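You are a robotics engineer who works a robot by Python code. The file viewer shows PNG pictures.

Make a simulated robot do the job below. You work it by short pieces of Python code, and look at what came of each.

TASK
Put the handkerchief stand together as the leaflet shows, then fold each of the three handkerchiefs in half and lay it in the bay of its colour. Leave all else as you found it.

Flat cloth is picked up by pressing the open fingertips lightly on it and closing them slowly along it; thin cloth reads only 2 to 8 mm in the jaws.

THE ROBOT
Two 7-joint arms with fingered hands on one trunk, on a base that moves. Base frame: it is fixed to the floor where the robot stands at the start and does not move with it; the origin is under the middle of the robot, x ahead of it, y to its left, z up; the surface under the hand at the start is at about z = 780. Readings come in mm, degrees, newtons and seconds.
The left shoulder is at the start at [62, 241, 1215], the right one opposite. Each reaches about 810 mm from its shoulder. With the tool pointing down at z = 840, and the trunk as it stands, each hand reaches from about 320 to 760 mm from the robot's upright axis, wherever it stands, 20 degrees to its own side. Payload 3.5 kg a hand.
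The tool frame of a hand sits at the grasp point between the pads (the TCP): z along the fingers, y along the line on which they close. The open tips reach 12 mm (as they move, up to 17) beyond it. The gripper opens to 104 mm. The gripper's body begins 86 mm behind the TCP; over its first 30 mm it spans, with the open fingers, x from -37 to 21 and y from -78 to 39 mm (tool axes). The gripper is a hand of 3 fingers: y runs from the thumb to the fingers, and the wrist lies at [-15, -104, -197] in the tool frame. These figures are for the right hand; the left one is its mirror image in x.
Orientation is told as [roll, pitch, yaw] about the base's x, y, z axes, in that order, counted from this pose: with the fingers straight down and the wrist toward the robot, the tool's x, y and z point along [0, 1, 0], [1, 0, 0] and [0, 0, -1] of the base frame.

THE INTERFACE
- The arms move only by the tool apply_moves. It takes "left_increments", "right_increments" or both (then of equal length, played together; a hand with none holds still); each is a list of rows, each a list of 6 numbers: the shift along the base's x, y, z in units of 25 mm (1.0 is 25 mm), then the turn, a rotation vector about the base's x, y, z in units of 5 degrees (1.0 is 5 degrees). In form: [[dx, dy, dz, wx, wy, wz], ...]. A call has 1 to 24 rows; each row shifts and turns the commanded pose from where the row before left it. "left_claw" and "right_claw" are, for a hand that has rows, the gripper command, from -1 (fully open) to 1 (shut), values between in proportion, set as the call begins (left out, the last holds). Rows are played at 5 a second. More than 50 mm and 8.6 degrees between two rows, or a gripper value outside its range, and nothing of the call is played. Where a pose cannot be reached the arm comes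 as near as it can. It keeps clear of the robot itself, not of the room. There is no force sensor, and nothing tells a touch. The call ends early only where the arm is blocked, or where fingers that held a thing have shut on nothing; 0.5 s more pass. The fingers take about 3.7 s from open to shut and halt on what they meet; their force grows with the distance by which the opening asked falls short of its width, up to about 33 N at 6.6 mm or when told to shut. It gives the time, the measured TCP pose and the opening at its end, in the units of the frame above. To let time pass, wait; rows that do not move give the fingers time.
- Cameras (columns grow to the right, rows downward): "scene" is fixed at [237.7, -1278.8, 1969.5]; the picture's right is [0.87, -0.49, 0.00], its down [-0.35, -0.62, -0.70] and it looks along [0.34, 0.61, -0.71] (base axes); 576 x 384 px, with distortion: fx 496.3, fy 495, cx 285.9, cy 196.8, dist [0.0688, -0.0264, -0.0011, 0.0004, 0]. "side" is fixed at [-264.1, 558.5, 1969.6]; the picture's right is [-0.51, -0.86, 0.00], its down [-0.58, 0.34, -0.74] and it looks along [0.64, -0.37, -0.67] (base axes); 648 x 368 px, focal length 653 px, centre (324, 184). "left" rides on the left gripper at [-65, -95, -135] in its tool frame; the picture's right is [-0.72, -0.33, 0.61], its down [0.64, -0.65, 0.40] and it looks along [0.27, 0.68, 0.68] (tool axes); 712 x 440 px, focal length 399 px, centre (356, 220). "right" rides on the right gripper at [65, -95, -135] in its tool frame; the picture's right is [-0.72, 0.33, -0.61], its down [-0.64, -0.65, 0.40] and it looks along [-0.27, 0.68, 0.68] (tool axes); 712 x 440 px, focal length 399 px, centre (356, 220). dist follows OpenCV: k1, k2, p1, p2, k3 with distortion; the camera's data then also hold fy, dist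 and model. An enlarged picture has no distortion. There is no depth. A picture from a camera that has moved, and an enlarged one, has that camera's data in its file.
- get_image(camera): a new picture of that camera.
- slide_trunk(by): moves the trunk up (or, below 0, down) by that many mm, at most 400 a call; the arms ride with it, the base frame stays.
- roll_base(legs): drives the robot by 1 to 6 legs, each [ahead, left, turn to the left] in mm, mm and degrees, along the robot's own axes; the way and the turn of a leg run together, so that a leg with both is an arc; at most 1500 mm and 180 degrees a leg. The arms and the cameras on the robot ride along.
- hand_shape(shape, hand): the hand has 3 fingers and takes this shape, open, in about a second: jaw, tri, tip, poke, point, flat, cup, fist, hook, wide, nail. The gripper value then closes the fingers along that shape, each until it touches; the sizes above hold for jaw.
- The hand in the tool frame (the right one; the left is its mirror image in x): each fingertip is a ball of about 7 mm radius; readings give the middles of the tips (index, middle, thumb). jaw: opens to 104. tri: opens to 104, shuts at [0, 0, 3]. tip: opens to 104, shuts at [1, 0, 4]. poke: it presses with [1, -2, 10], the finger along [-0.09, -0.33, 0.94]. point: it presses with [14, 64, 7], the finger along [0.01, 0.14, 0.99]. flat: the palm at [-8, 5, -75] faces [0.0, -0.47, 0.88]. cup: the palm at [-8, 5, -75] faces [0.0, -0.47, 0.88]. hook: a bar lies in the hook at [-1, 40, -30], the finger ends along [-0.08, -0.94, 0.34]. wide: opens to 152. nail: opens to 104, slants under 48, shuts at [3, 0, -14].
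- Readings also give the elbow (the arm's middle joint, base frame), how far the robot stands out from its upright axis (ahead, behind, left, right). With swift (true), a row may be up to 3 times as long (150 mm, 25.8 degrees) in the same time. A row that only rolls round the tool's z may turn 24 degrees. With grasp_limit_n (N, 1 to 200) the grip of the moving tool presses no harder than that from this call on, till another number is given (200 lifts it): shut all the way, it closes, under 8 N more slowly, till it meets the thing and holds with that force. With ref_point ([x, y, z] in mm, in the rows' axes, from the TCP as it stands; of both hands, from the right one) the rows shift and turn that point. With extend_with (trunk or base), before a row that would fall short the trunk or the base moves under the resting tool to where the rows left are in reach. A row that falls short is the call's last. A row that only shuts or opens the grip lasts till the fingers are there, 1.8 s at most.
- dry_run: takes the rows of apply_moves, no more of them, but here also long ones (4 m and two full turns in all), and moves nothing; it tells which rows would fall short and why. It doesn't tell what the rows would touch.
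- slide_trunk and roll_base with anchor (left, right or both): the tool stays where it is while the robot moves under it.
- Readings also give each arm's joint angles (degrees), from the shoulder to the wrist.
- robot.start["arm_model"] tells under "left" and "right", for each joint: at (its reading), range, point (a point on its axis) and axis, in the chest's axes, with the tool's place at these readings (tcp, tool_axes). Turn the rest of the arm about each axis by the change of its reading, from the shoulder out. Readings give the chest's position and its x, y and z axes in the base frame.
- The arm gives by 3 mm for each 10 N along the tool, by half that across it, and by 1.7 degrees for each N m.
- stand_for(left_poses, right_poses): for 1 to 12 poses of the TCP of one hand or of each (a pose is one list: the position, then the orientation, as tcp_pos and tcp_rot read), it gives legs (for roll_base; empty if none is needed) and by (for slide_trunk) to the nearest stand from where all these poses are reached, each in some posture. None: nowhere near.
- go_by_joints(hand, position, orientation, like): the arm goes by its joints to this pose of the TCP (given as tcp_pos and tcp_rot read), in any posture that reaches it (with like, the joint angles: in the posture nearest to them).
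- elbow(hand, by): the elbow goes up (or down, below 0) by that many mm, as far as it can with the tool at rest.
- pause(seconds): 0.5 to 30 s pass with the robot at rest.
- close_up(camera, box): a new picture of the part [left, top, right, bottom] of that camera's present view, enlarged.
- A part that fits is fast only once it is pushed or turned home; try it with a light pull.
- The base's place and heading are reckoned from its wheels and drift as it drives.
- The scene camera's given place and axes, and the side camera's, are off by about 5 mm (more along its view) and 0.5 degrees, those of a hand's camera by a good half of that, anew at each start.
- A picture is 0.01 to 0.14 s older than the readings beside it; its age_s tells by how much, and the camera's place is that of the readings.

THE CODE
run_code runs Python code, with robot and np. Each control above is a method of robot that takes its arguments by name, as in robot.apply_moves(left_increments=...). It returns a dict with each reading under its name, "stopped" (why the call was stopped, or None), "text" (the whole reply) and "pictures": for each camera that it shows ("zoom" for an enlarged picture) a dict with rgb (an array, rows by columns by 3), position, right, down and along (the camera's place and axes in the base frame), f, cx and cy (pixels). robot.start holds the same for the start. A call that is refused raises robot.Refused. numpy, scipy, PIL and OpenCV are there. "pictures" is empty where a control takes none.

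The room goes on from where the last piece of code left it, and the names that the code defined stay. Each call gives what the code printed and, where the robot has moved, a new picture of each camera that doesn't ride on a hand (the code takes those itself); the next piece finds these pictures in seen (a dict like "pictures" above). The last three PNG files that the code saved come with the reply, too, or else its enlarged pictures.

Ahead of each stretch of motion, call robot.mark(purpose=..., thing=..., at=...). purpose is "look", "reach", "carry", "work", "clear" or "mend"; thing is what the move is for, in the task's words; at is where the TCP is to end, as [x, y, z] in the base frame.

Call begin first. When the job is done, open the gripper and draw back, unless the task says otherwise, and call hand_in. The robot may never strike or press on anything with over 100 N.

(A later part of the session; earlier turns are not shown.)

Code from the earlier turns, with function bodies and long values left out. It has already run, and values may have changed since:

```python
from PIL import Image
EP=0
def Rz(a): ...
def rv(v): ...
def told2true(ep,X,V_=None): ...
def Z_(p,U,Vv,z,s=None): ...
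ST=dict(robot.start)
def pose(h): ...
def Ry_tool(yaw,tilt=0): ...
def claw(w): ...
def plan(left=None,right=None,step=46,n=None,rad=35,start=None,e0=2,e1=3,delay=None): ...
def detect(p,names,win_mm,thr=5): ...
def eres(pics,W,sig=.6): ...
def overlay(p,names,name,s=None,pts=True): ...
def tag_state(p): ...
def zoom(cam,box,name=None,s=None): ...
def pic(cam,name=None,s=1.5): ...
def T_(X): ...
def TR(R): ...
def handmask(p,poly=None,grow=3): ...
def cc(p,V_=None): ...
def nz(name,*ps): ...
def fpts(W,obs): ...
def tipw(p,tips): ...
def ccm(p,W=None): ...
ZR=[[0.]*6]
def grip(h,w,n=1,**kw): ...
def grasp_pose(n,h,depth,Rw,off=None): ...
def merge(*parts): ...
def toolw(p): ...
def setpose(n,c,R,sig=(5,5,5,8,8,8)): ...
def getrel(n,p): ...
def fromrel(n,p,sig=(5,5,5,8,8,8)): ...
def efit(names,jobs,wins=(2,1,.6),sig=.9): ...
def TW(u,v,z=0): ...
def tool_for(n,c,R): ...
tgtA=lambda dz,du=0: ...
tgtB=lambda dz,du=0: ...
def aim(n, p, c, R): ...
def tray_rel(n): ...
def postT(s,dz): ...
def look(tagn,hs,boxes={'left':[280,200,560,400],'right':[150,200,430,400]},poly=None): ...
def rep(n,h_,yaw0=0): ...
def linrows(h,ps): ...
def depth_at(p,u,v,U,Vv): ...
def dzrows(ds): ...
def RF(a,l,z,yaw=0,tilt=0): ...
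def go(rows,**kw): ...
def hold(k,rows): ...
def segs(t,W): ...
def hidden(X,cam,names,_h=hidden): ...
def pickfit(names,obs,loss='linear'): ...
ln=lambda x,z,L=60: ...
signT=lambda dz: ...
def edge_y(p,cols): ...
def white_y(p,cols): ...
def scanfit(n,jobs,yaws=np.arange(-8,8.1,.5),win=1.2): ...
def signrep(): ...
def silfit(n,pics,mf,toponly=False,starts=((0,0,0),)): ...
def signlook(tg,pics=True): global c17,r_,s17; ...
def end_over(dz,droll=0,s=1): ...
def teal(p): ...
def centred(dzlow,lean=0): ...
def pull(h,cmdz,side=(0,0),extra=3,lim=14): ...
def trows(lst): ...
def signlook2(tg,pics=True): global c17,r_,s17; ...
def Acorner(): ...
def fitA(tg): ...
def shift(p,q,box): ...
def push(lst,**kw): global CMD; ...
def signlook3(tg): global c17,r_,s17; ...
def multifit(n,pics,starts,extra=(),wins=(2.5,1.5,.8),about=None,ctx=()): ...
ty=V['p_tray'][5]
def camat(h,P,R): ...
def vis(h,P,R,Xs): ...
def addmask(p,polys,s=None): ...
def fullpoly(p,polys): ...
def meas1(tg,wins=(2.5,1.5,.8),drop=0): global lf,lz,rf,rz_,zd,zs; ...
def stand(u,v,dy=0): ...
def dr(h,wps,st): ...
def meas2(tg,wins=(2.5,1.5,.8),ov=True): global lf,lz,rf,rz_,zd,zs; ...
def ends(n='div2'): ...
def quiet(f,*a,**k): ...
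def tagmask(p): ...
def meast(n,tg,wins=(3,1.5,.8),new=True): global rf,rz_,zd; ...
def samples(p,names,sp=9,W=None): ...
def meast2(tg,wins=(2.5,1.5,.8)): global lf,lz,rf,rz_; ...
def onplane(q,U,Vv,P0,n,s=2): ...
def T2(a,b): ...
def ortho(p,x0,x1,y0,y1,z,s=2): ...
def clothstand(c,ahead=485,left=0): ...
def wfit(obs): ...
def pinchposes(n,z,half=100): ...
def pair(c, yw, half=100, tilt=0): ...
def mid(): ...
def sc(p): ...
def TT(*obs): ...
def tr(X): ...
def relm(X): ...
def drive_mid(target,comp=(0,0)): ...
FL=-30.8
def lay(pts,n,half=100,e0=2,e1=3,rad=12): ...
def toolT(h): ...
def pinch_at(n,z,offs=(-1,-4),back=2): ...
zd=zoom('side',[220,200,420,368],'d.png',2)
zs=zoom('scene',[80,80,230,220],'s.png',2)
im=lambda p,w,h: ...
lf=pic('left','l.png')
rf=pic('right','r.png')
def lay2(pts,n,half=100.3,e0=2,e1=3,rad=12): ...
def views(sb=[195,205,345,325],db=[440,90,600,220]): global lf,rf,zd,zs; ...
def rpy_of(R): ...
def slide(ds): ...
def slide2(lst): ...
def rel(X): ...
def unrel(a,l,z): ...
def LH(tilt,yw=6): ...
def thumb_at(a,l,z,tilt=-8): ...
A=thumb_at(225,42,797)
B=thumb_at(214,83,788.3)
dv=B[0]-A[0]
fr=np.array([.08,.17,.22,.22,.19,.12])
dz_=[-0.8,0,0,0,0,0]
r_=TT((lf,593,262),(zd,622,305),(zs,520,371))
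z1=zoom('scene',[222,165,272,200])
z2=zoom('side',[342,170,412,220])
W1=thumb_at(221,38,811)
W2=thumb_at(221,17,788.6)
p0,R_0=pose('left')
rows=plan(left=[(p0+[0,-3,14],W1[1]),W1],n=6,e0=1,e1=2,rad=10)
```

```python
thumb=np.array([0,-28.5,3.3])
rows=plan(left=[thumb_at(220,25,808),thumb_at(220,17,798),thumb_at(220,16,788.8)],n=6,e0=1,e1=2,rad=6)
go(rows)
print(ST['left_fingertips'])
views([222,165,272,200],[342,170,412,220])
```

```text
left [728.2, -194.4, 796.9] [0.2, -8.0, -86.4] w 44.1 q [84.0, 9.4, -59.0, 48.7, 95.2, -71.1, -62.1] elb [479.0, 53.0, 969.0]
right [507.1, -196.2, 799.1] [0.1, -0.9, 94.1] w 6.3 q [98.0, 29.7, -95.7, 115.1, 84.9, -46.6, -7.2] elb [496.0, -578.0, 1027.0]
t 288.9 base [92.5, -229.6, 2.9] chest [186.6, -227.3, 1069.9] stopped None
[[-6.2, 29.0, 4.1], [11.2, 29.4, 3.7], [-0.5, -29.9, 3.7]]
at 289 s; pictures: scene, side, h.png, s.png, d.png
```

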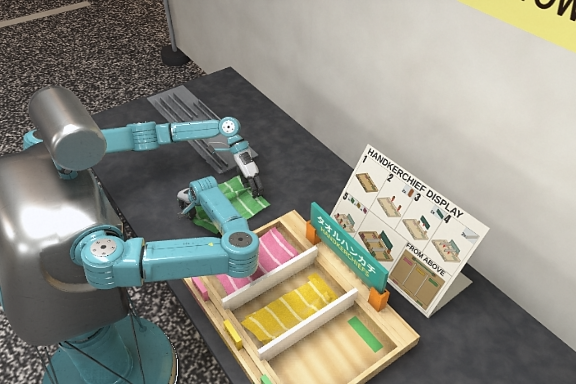

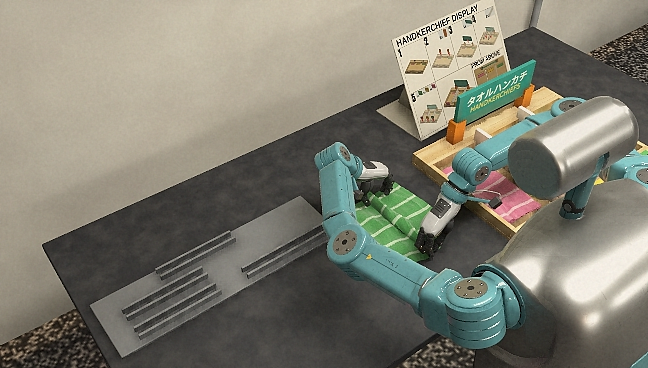

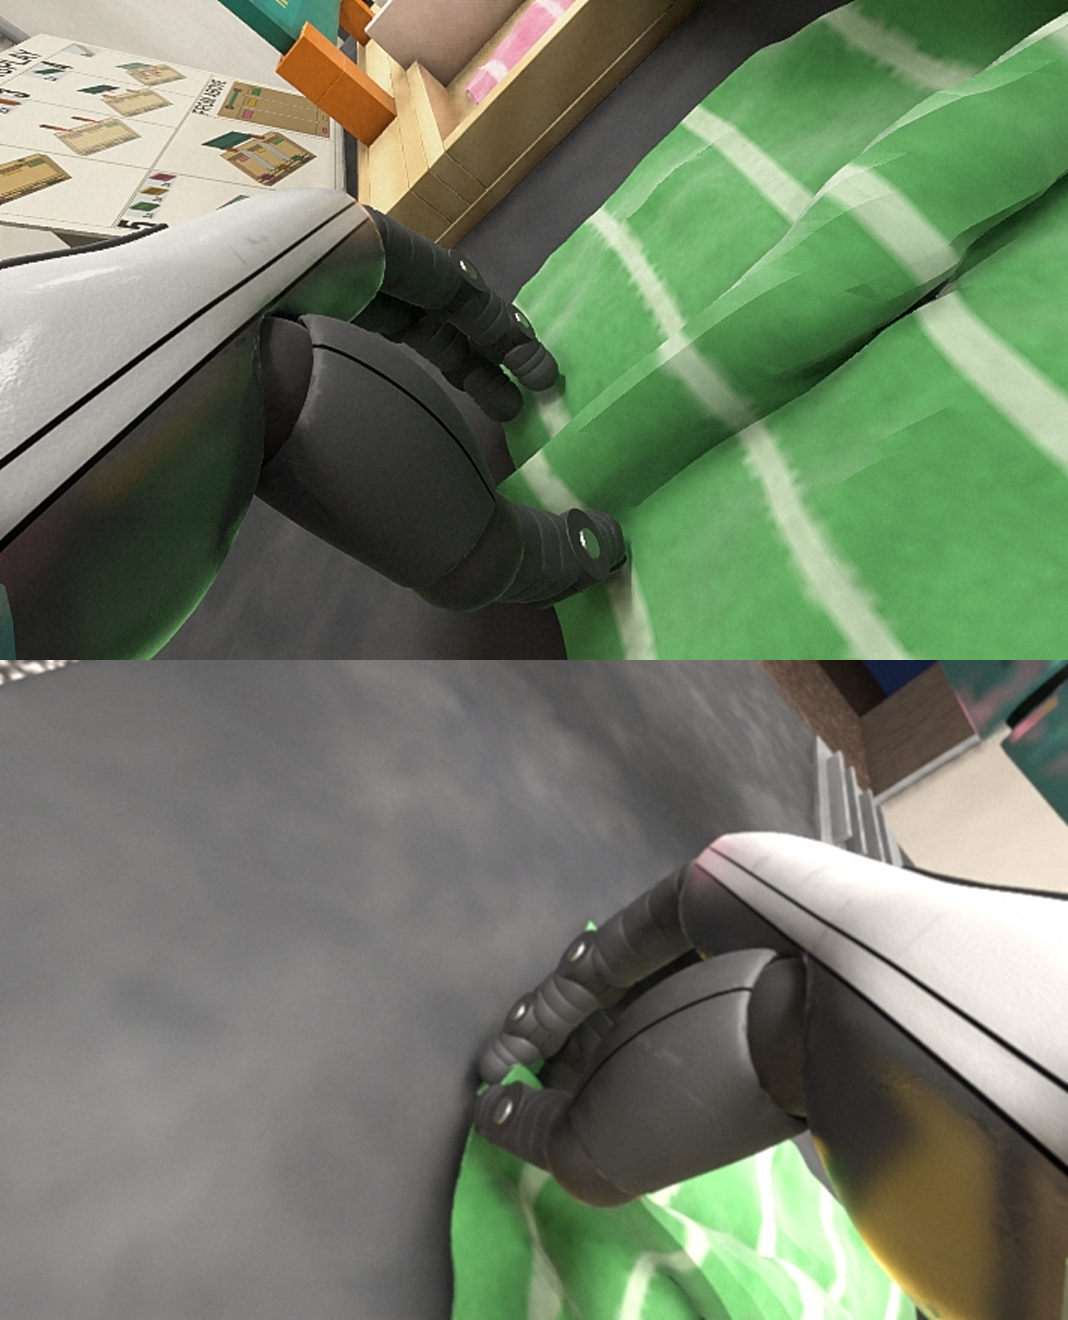

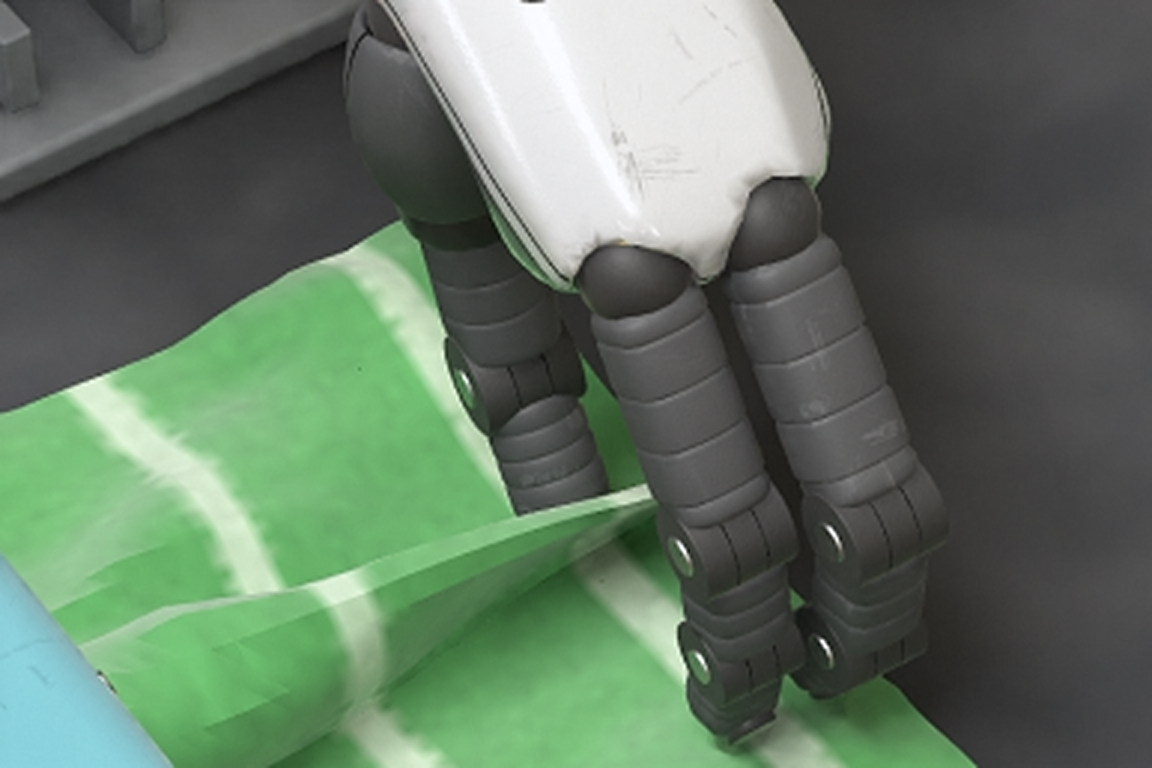

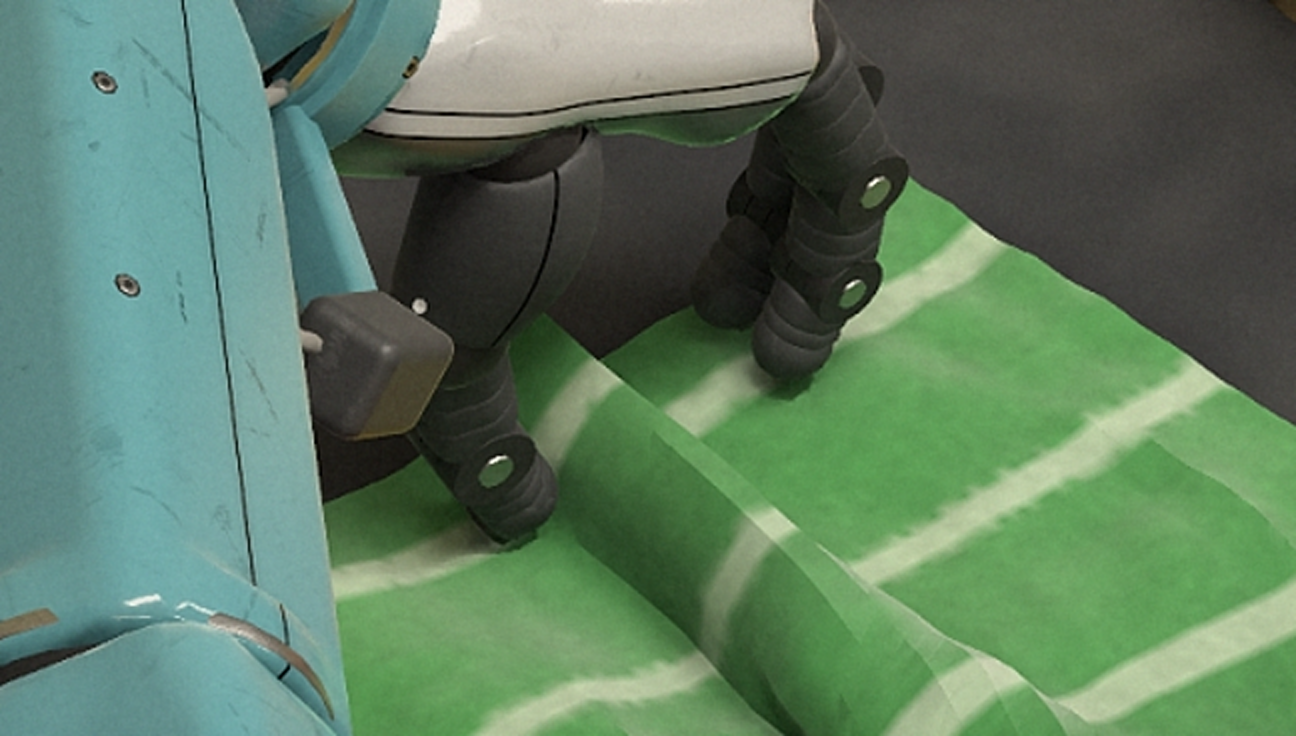

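```python
tgt=(T_(unrel(221,0,793.6)),LH(-4))
rows=plan(left=[tgt],n=5,e0=0,e1=1)
rows['left_increments']+=ZR*3
go(rows,left_claw=1,grasp_limit_n=20)
print(ST['left_fingertips'])
views([170,140,310,240],[310,150,470,280])
```

```text
left [728.0, -183.8, 793.7] [-0.1, -4.2, -86.8] w 0.0 q [85.3, 9.1, -60.5, 47.5, 93.5, -73.1, -61.5] elb [482.0, 50.0, 975.0]
right [507.0, -196.3, 799.2] [0.1, -0.9, 94.1] w 6.3 q [98.0, 29.7, -95.7, 115.1, 84.9, -46.6, -7.2] elb [496.0, -578.0, 1027.0]
t 291.0 base [92.5, -229.6, 2.9] chest [186.4, -227.4, 1069.9] stopped None
[[-6.0, 6.0, 5.7], [11.2, 2.5, 4.8], [0.2, -14.0, 2.6]]
at 291 s; pictures: scene, side, h.png, s.png, d.png
```

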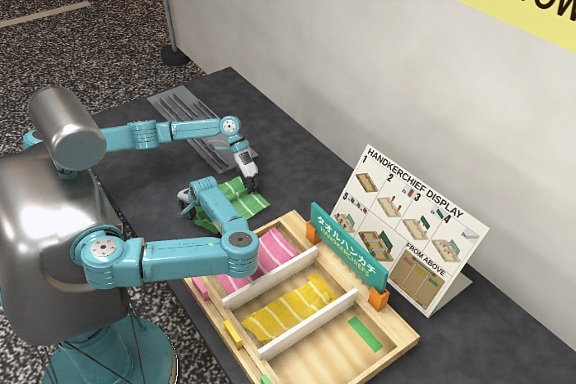

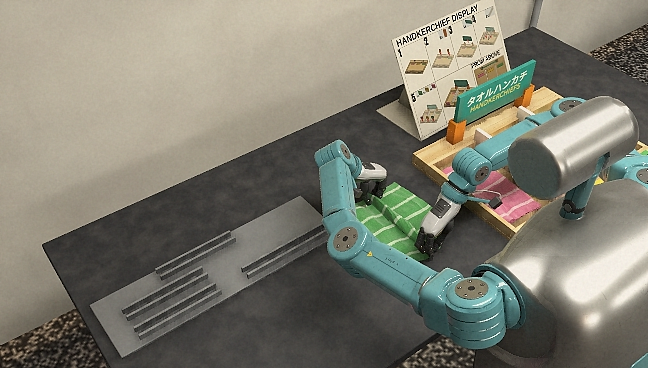

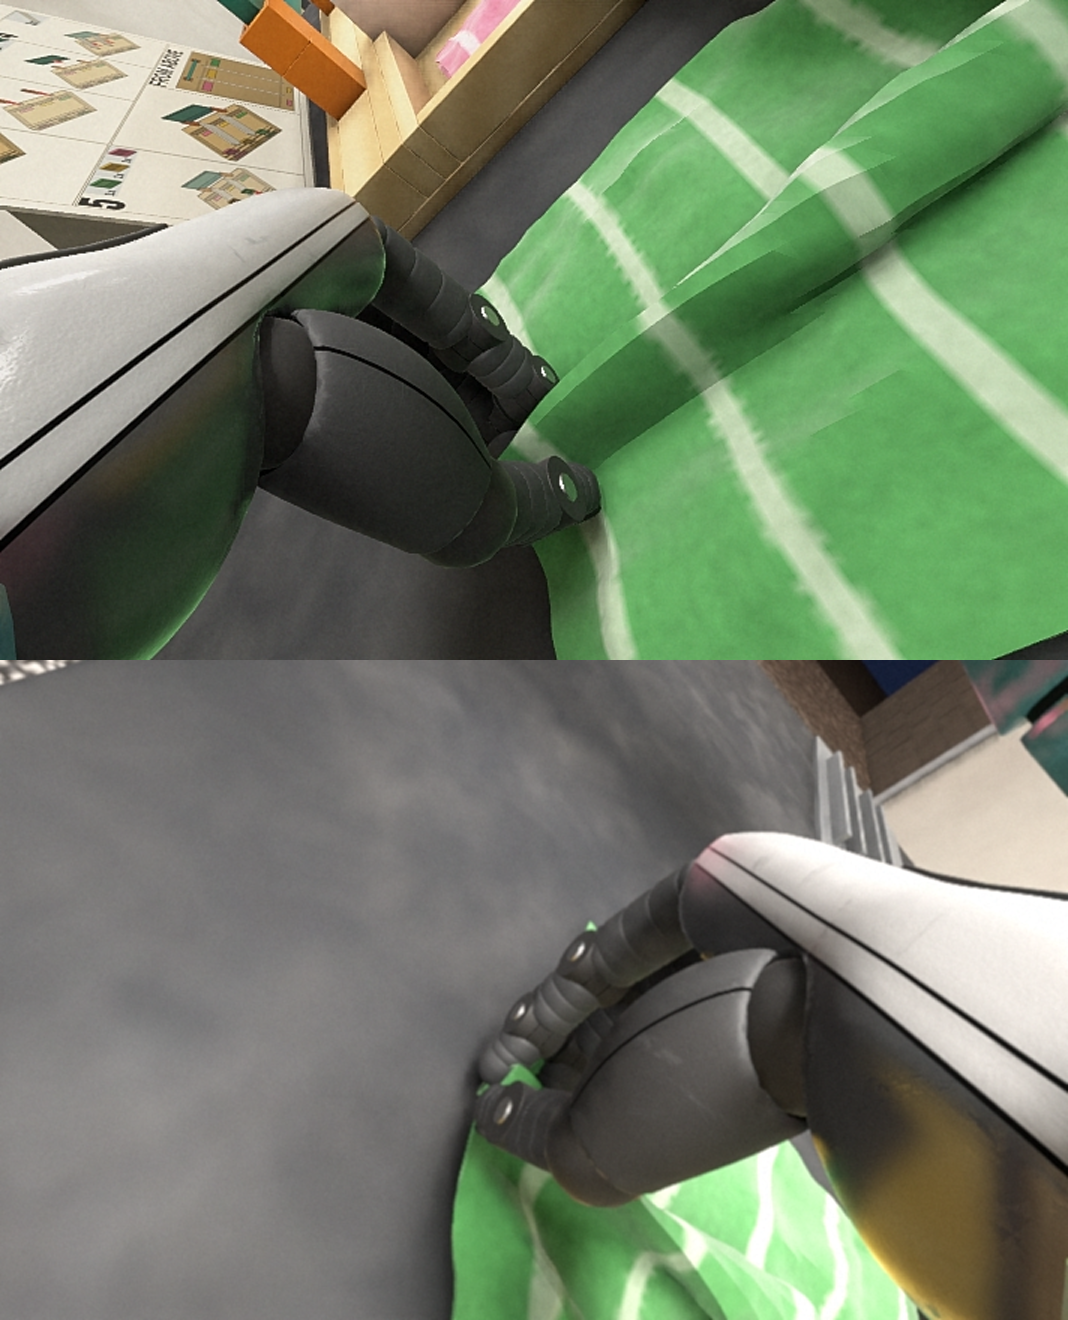

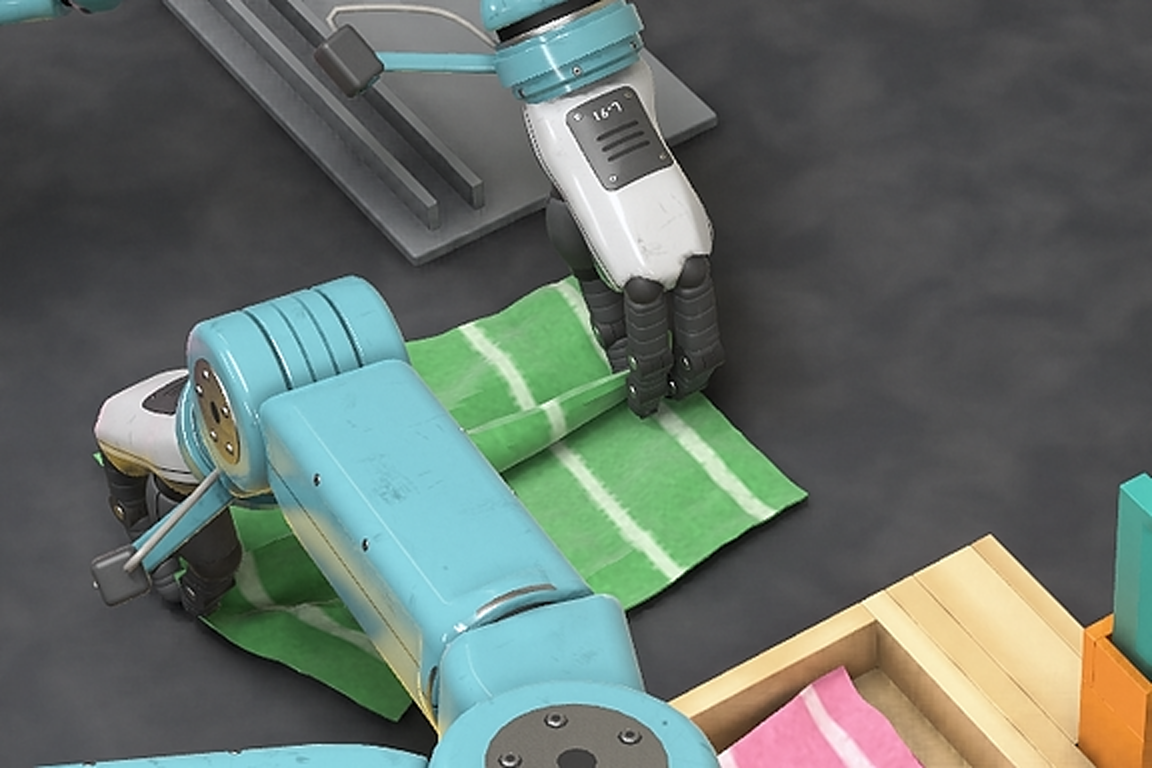

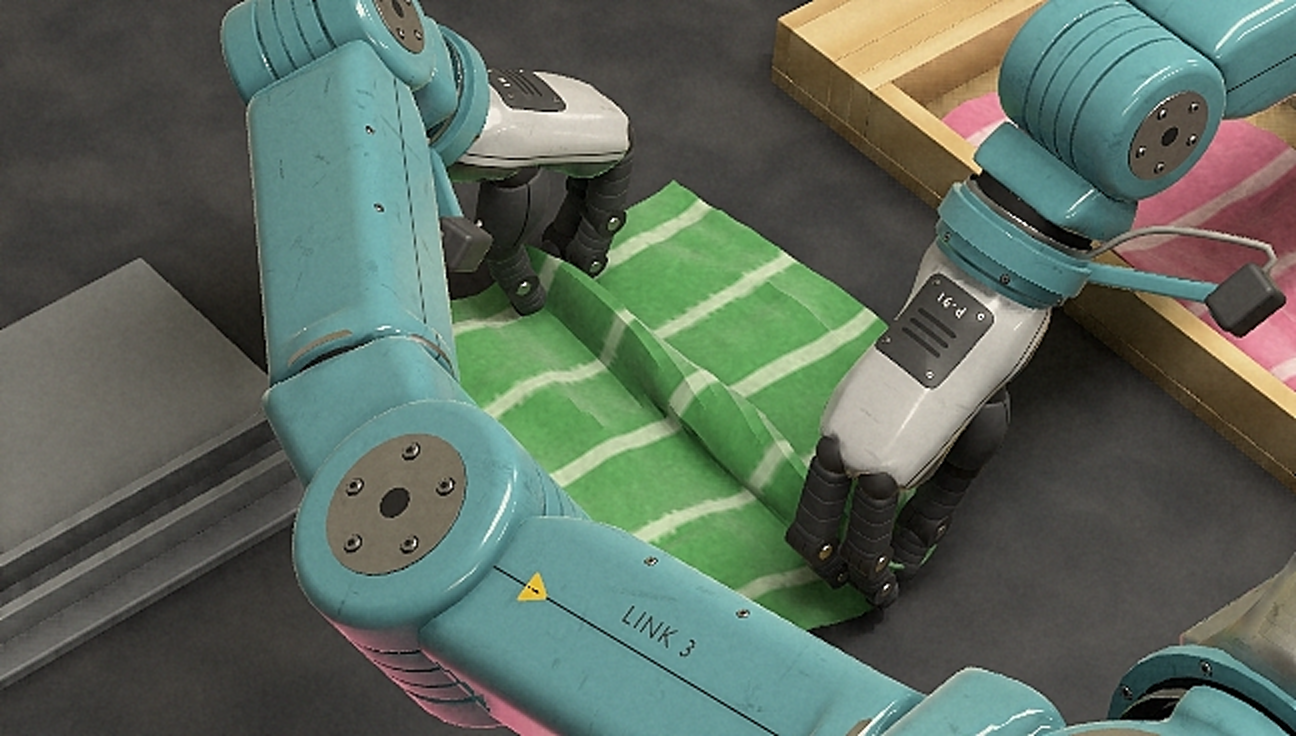

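```python
robot.mark(purpose='work',thing='green handkerchief',at=[float(x) for x in np.array(ST['right_tcp_pos'])+[-30,0,200]])
go({'left_increments':dzrows([4,6,8,10,12,12,8]),'right_increments':dzrows([2,4,7,10,12,12,8])})
print(ST['left_fingertips'],ST['right_fingertips'])
views([170,130,310,230],[310,140,470,270])
```

```text
left [728.0, -183.6, 852.9] [-0.1, -4.2, -86.8] w 0.0 q [90.1, 10.0, -58.6, 50.9, 93.9, -77.8, -56.0] elb [488.0, 56.0, 1001.0]
right [507.4, -196.7, 853.7] [0.1, -0.9, 94.1] w 6.3 q [104.1, 30.3, -91.8, 116.8, 92.0, -50.6, -6.3] elb [498.0, -581.0, 1058.0]
t 292.8 base [92.5, -229.6, 2.9] chest [186.6, -227.3, 1069.7] stopped None
[[-4.5, 2.8, 4.2], [12.1, -1.1, 2.7], [-1.3, -10.1, 3.1]] [[6.8, 9.9, 4.3], [-10.6, 9.0, 4.1], [2.2, -5.6, -0.3]]
at 293 s; pictures: scene, side, h.png, s.png, d.png
```

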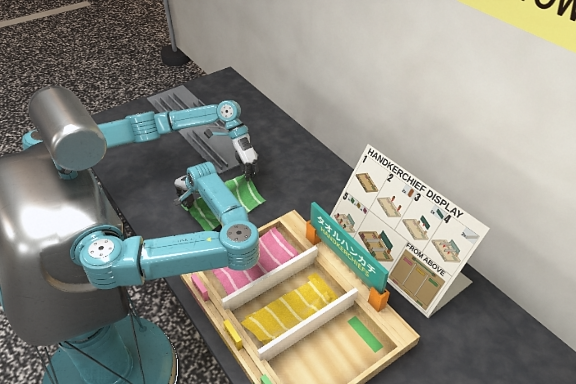

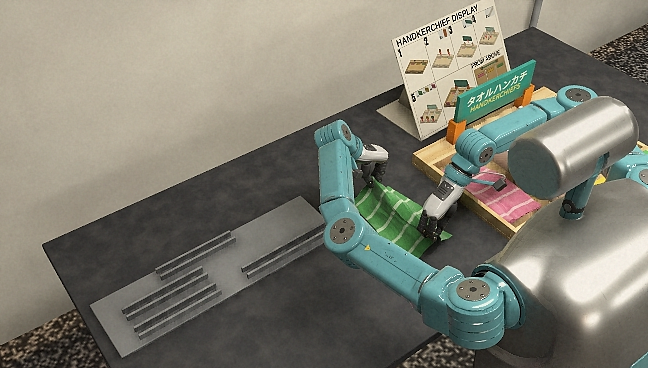

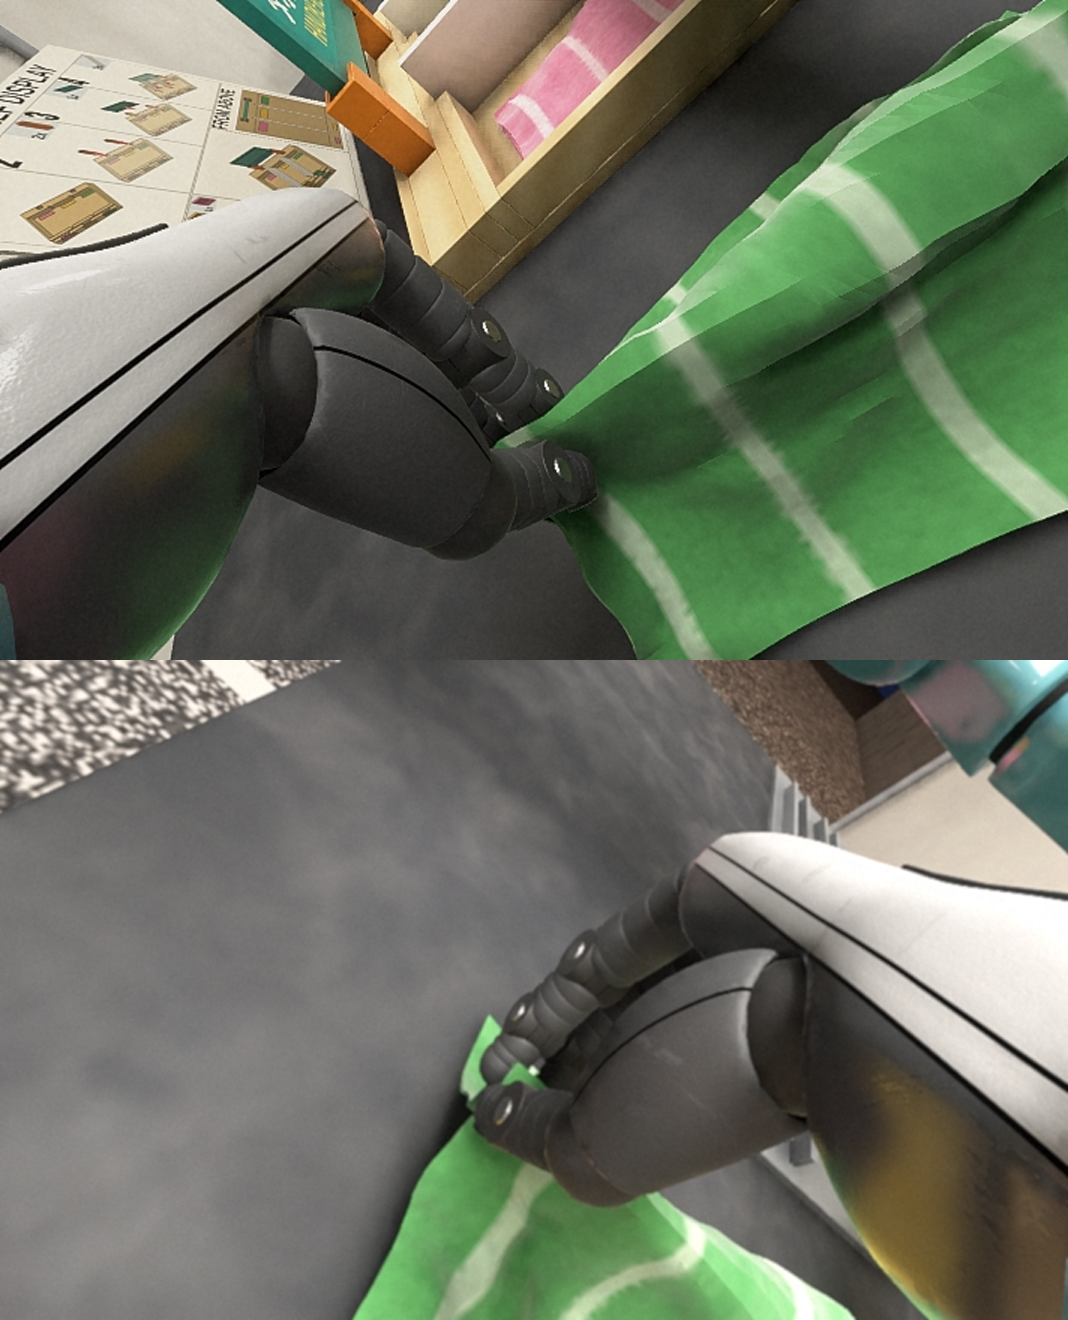

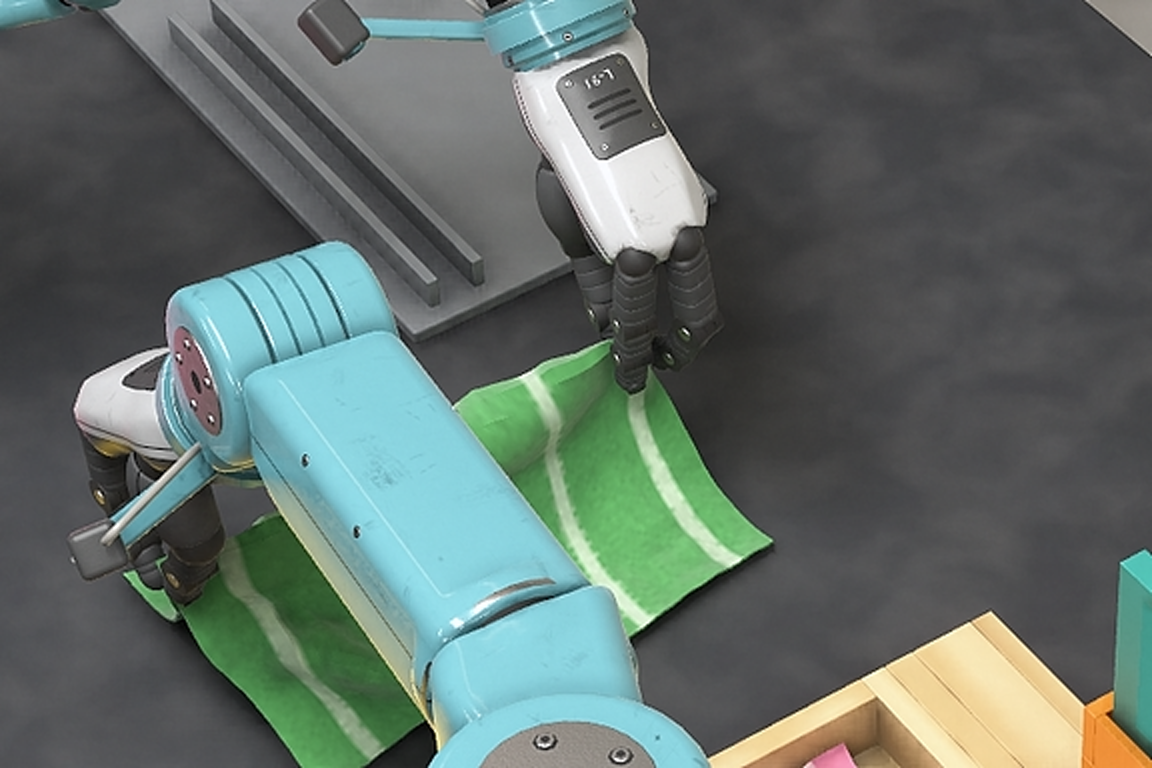

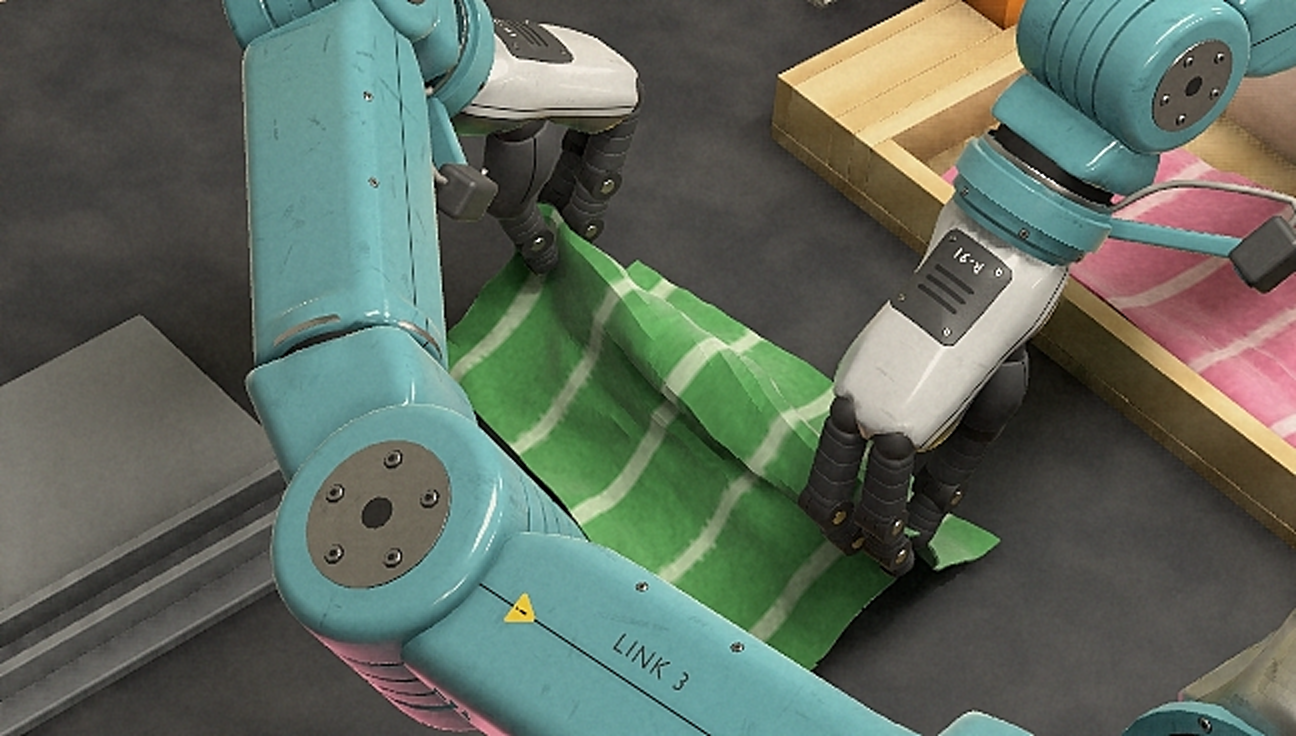

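```python
b=ST['robot x, y, heading'];bt=told2true(EP,[b[0],b[1],0])
cpt=bt+Rz(ty)@[492,10,1002]
a_,b_=pair(cpt,ty,110.6)
m_=mid();a1,b1=pair(m_+[-5,0,70],ty,110.6)
go(plan(left=[a1,a_],right=[b1,b_],n=10,e0=2,e1=3))
views([170,110,310,230],[320,120,480,260])
```

```text
left [693.6, -185.1, 1001.5] [-0.1, 0.2, -86.5] w 0.0 q [105.2, 10.9, -57.3, 58.6, 97.1, -90.1, -39.7] elb [494.0, 62.0, 1078.9]
right [472.7, -197.6, 1001.7] [0.0, 0.2, 93.0] w 6.3 q [120.2, 28.8, -78.3, 117.8, 109.4, -63.2, 2.2] elb [490.0, -574.0, 1141.0]
t 295.6 base [92.5, -229.6, 2.9] chest [187.2, -227.3, 1068.6] stopped None
at 297 s; pictures: scene, side, h.png, s.png, d.png
```

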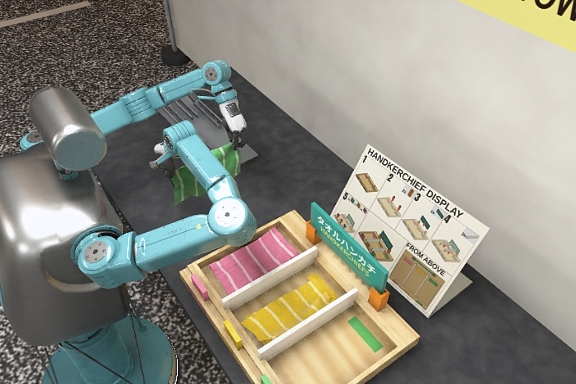

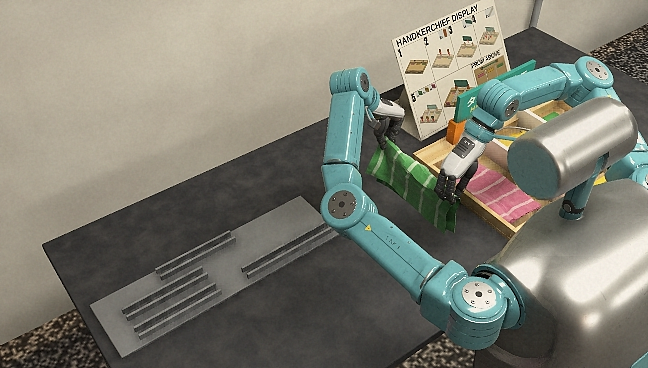

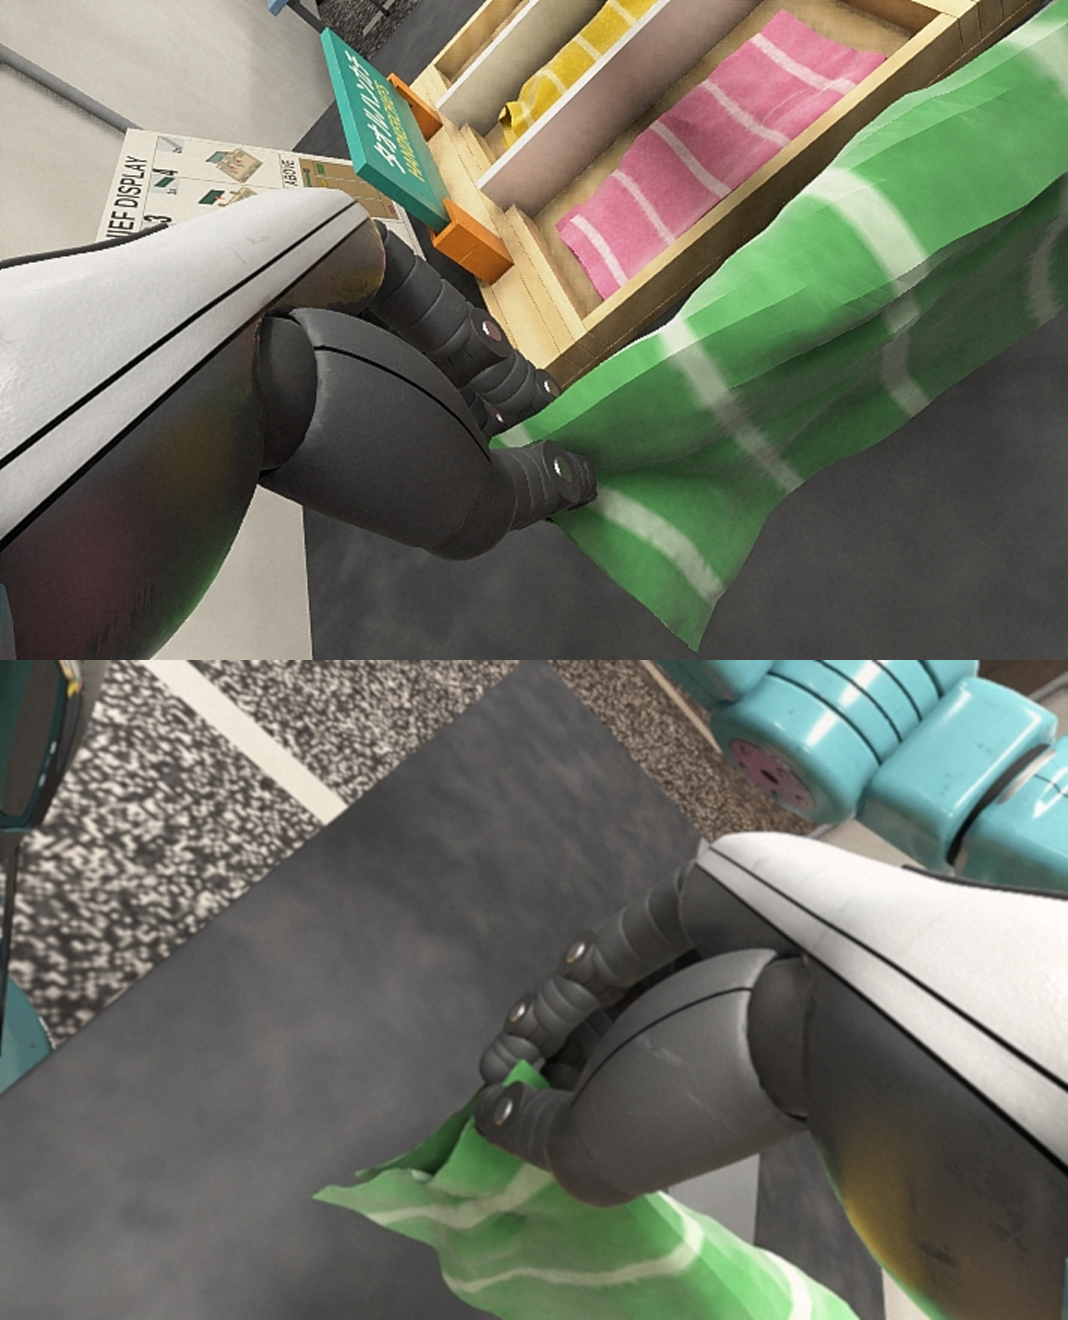

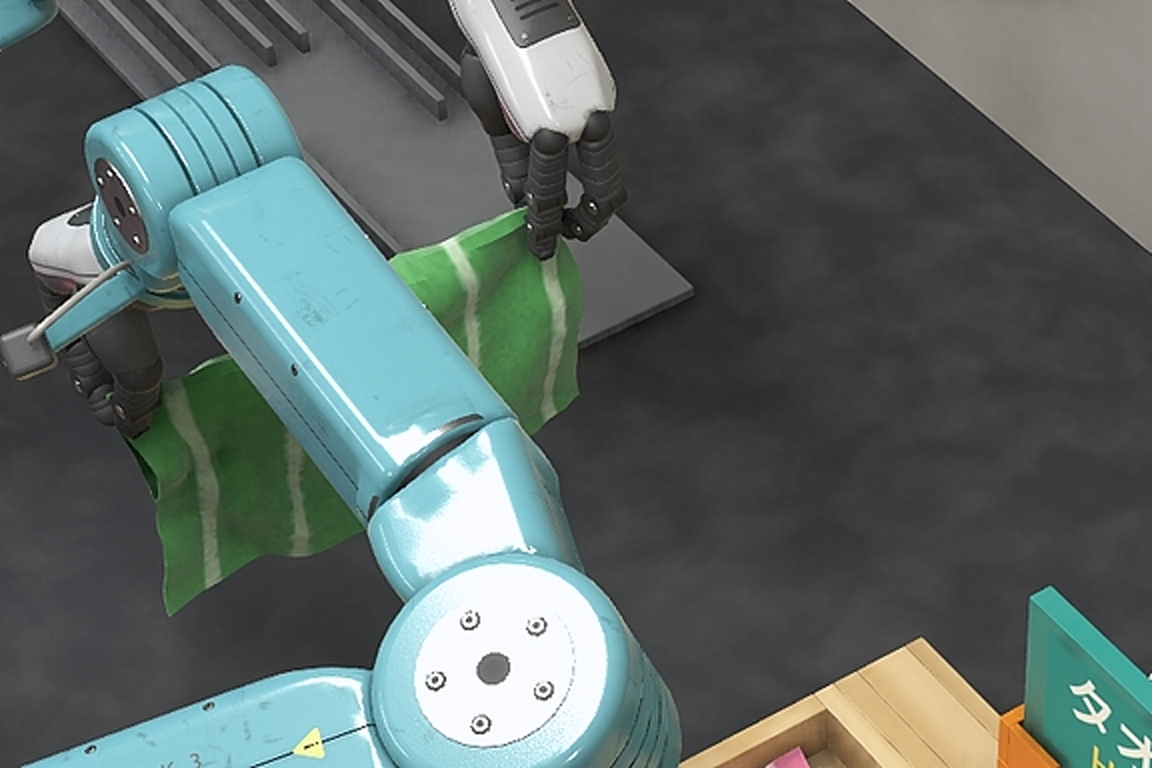

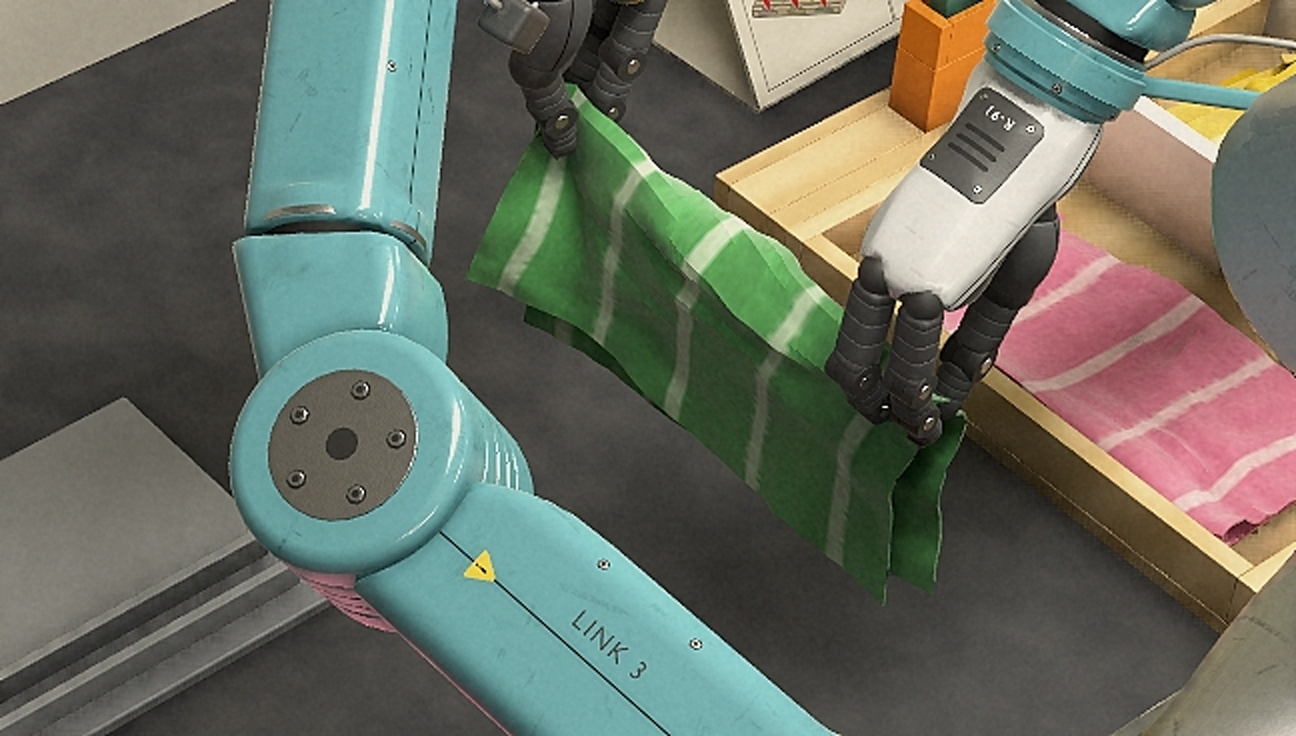

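```python
for nm,ob in dict(FL=[(zd,467,277),(lf,698,652)],FR=[(zd,526,322),(zs,579,397)],NL=[(zd,885,606),(rf,355,1173-660)],NR=[(zd,934,592),(rf,313,1197-660),(zs,170,616)]).items():
    r_=TT(*ob);print(nm,relm(r_[0]),r_[1])
r_=TT((zd,572,84),(lf,490,443));print('far crest',relm(r_[0]),r_[1])
r_=TT((zd,733,220),(lf,830,172));print('mid crest',relm(r_[0]),r_[1])
```

```text
FL [127.  47. -78.] [0.2, 0.2]
FR [ 123.   12. -123.] [0.3, 0.3]
NL [-109.    5. -120.] [0.2, 0.2]
NR [-119.  -14. -115.] [0.8, 0.8, 0.2]
far crest [118.   0.  19.] [0.6, 0.6]
mid crest [10.  1. 16.] [1.6, 1.6]
at 297 s; pictures: none, as the robot has not moved
```

```python
def pair2(u,vL,HL,tL,vR,HR,tR,sep=221.2):
    # far (left) and near (right) hand with their own v and height; spacing along the fold is kept
    du=np.sqrt(sep**2-(vL-vR)**2-(HL-HR)**2);sk=np.degrees(np.arctan2(vL-vR,du))
    d=Rz(ty+sk)@np.array([1.,0,0])
    return (T_(TW(u+du/2,vL,FL+HL)),TR(rv(d*tL)@Ry_tool(ty+sk-90))),(T_(TW(u-du/2,vR,FL+HR)),TR(rv(d*tR)@Ry_tool(ty+sk+90)))
def lay3(pts,n,u=-189,e0=2,e1=3,rad=15,off=None):
    ps=[pair2(u,*p) for p in pts]
    if off is not None: ps=[((a[0]+off,a[1]),(b[0]+off,b[1])) for a,b in ps]
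    return plan(left=[p[0] for p in ps],right=[p[1] for p in ps],n=n,e0=e0,e1=e1,rad=rad)
PATH=[(-122,135,5,-112,135,10),(-124,118,8,-120,116,14),(-142,100,12,-168,102,18),(-162,76,16,-202,74,20),(-198,36,20,-228,36,20)]
mt=(np.array(ST['left_tcp_pos'])+np.array(ST['right_tcp_pos']))/2
for v0 in (-117,-150,-180):
    off=mt-T_(TW(-189,v0,0));off[2]=0
    print(v0,robot.dry_run(**lay3(PATH,20,off=off))['text'][:200])
```

```text
-117 every row is in reach
left fingertips at the last pose, as now bent (base frame): [[692.0, -268.0, 822.0], [709.0, -261.0, 824.0], [695.0, -256.0, 827.0]]
right fingertips at the last pose, as now ben
-150 every row is in reach
left fingertips at the last pose, as now bent (base frame): [[690.0, -235.0, 822.0], [707.0, -228.0, 824.0], [693.0, -223.0, 827.0]]
right fingertips at the last pose, as now ben
-180 every row is in reach
left fingertips at the last pose, as now bent (base frame): [[688.0, -205.0, 822.0], [705.0, -198.0, 825.0], [691.0, -193.0, 827.0]]
right fingertips at the last pose, as now ben
at 297 s; pictures: scene, side
```

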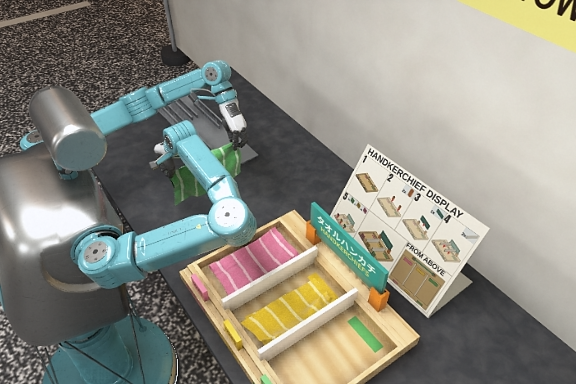

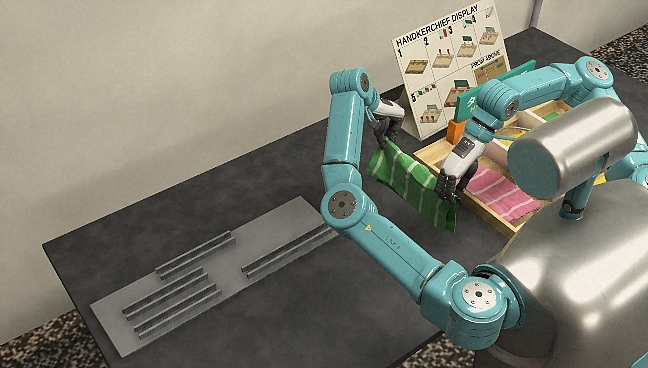

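```python
robot.mark(purpose='carry',thing='green handkerchief',at=[float(x) for x in T_(TW(-299,-228,FL+36))])
drive_mid(TW(-189,-122,0),comp=(-4,2))
views([235,235,405,365],[470,70,648,210])
```

```text
left [707.6, -733.9, 1001.8] [-0.1, 0.2, -86.2] w 0.0 q [105.3, 10.8, -57.3, 58.3, 97.2, -90.1, -39.8] elb [506.0, -489.0, 1079.0]
right [486.3, -747.7, 1001.5] [0.0, 0.1, 93.3] w 6.3 q [120.2, 28.8, -78.4, 117.9, 109.4, -63.2, 2.1] elb [506.0, -1124.0, 1141.0]
t 300.6 base [107.3, -780.8, 3.2] chest [200.9, -778.8, 1068.6] stopped None
at 302 s; pictures: scene, side, h.png, s.png, d.png
```

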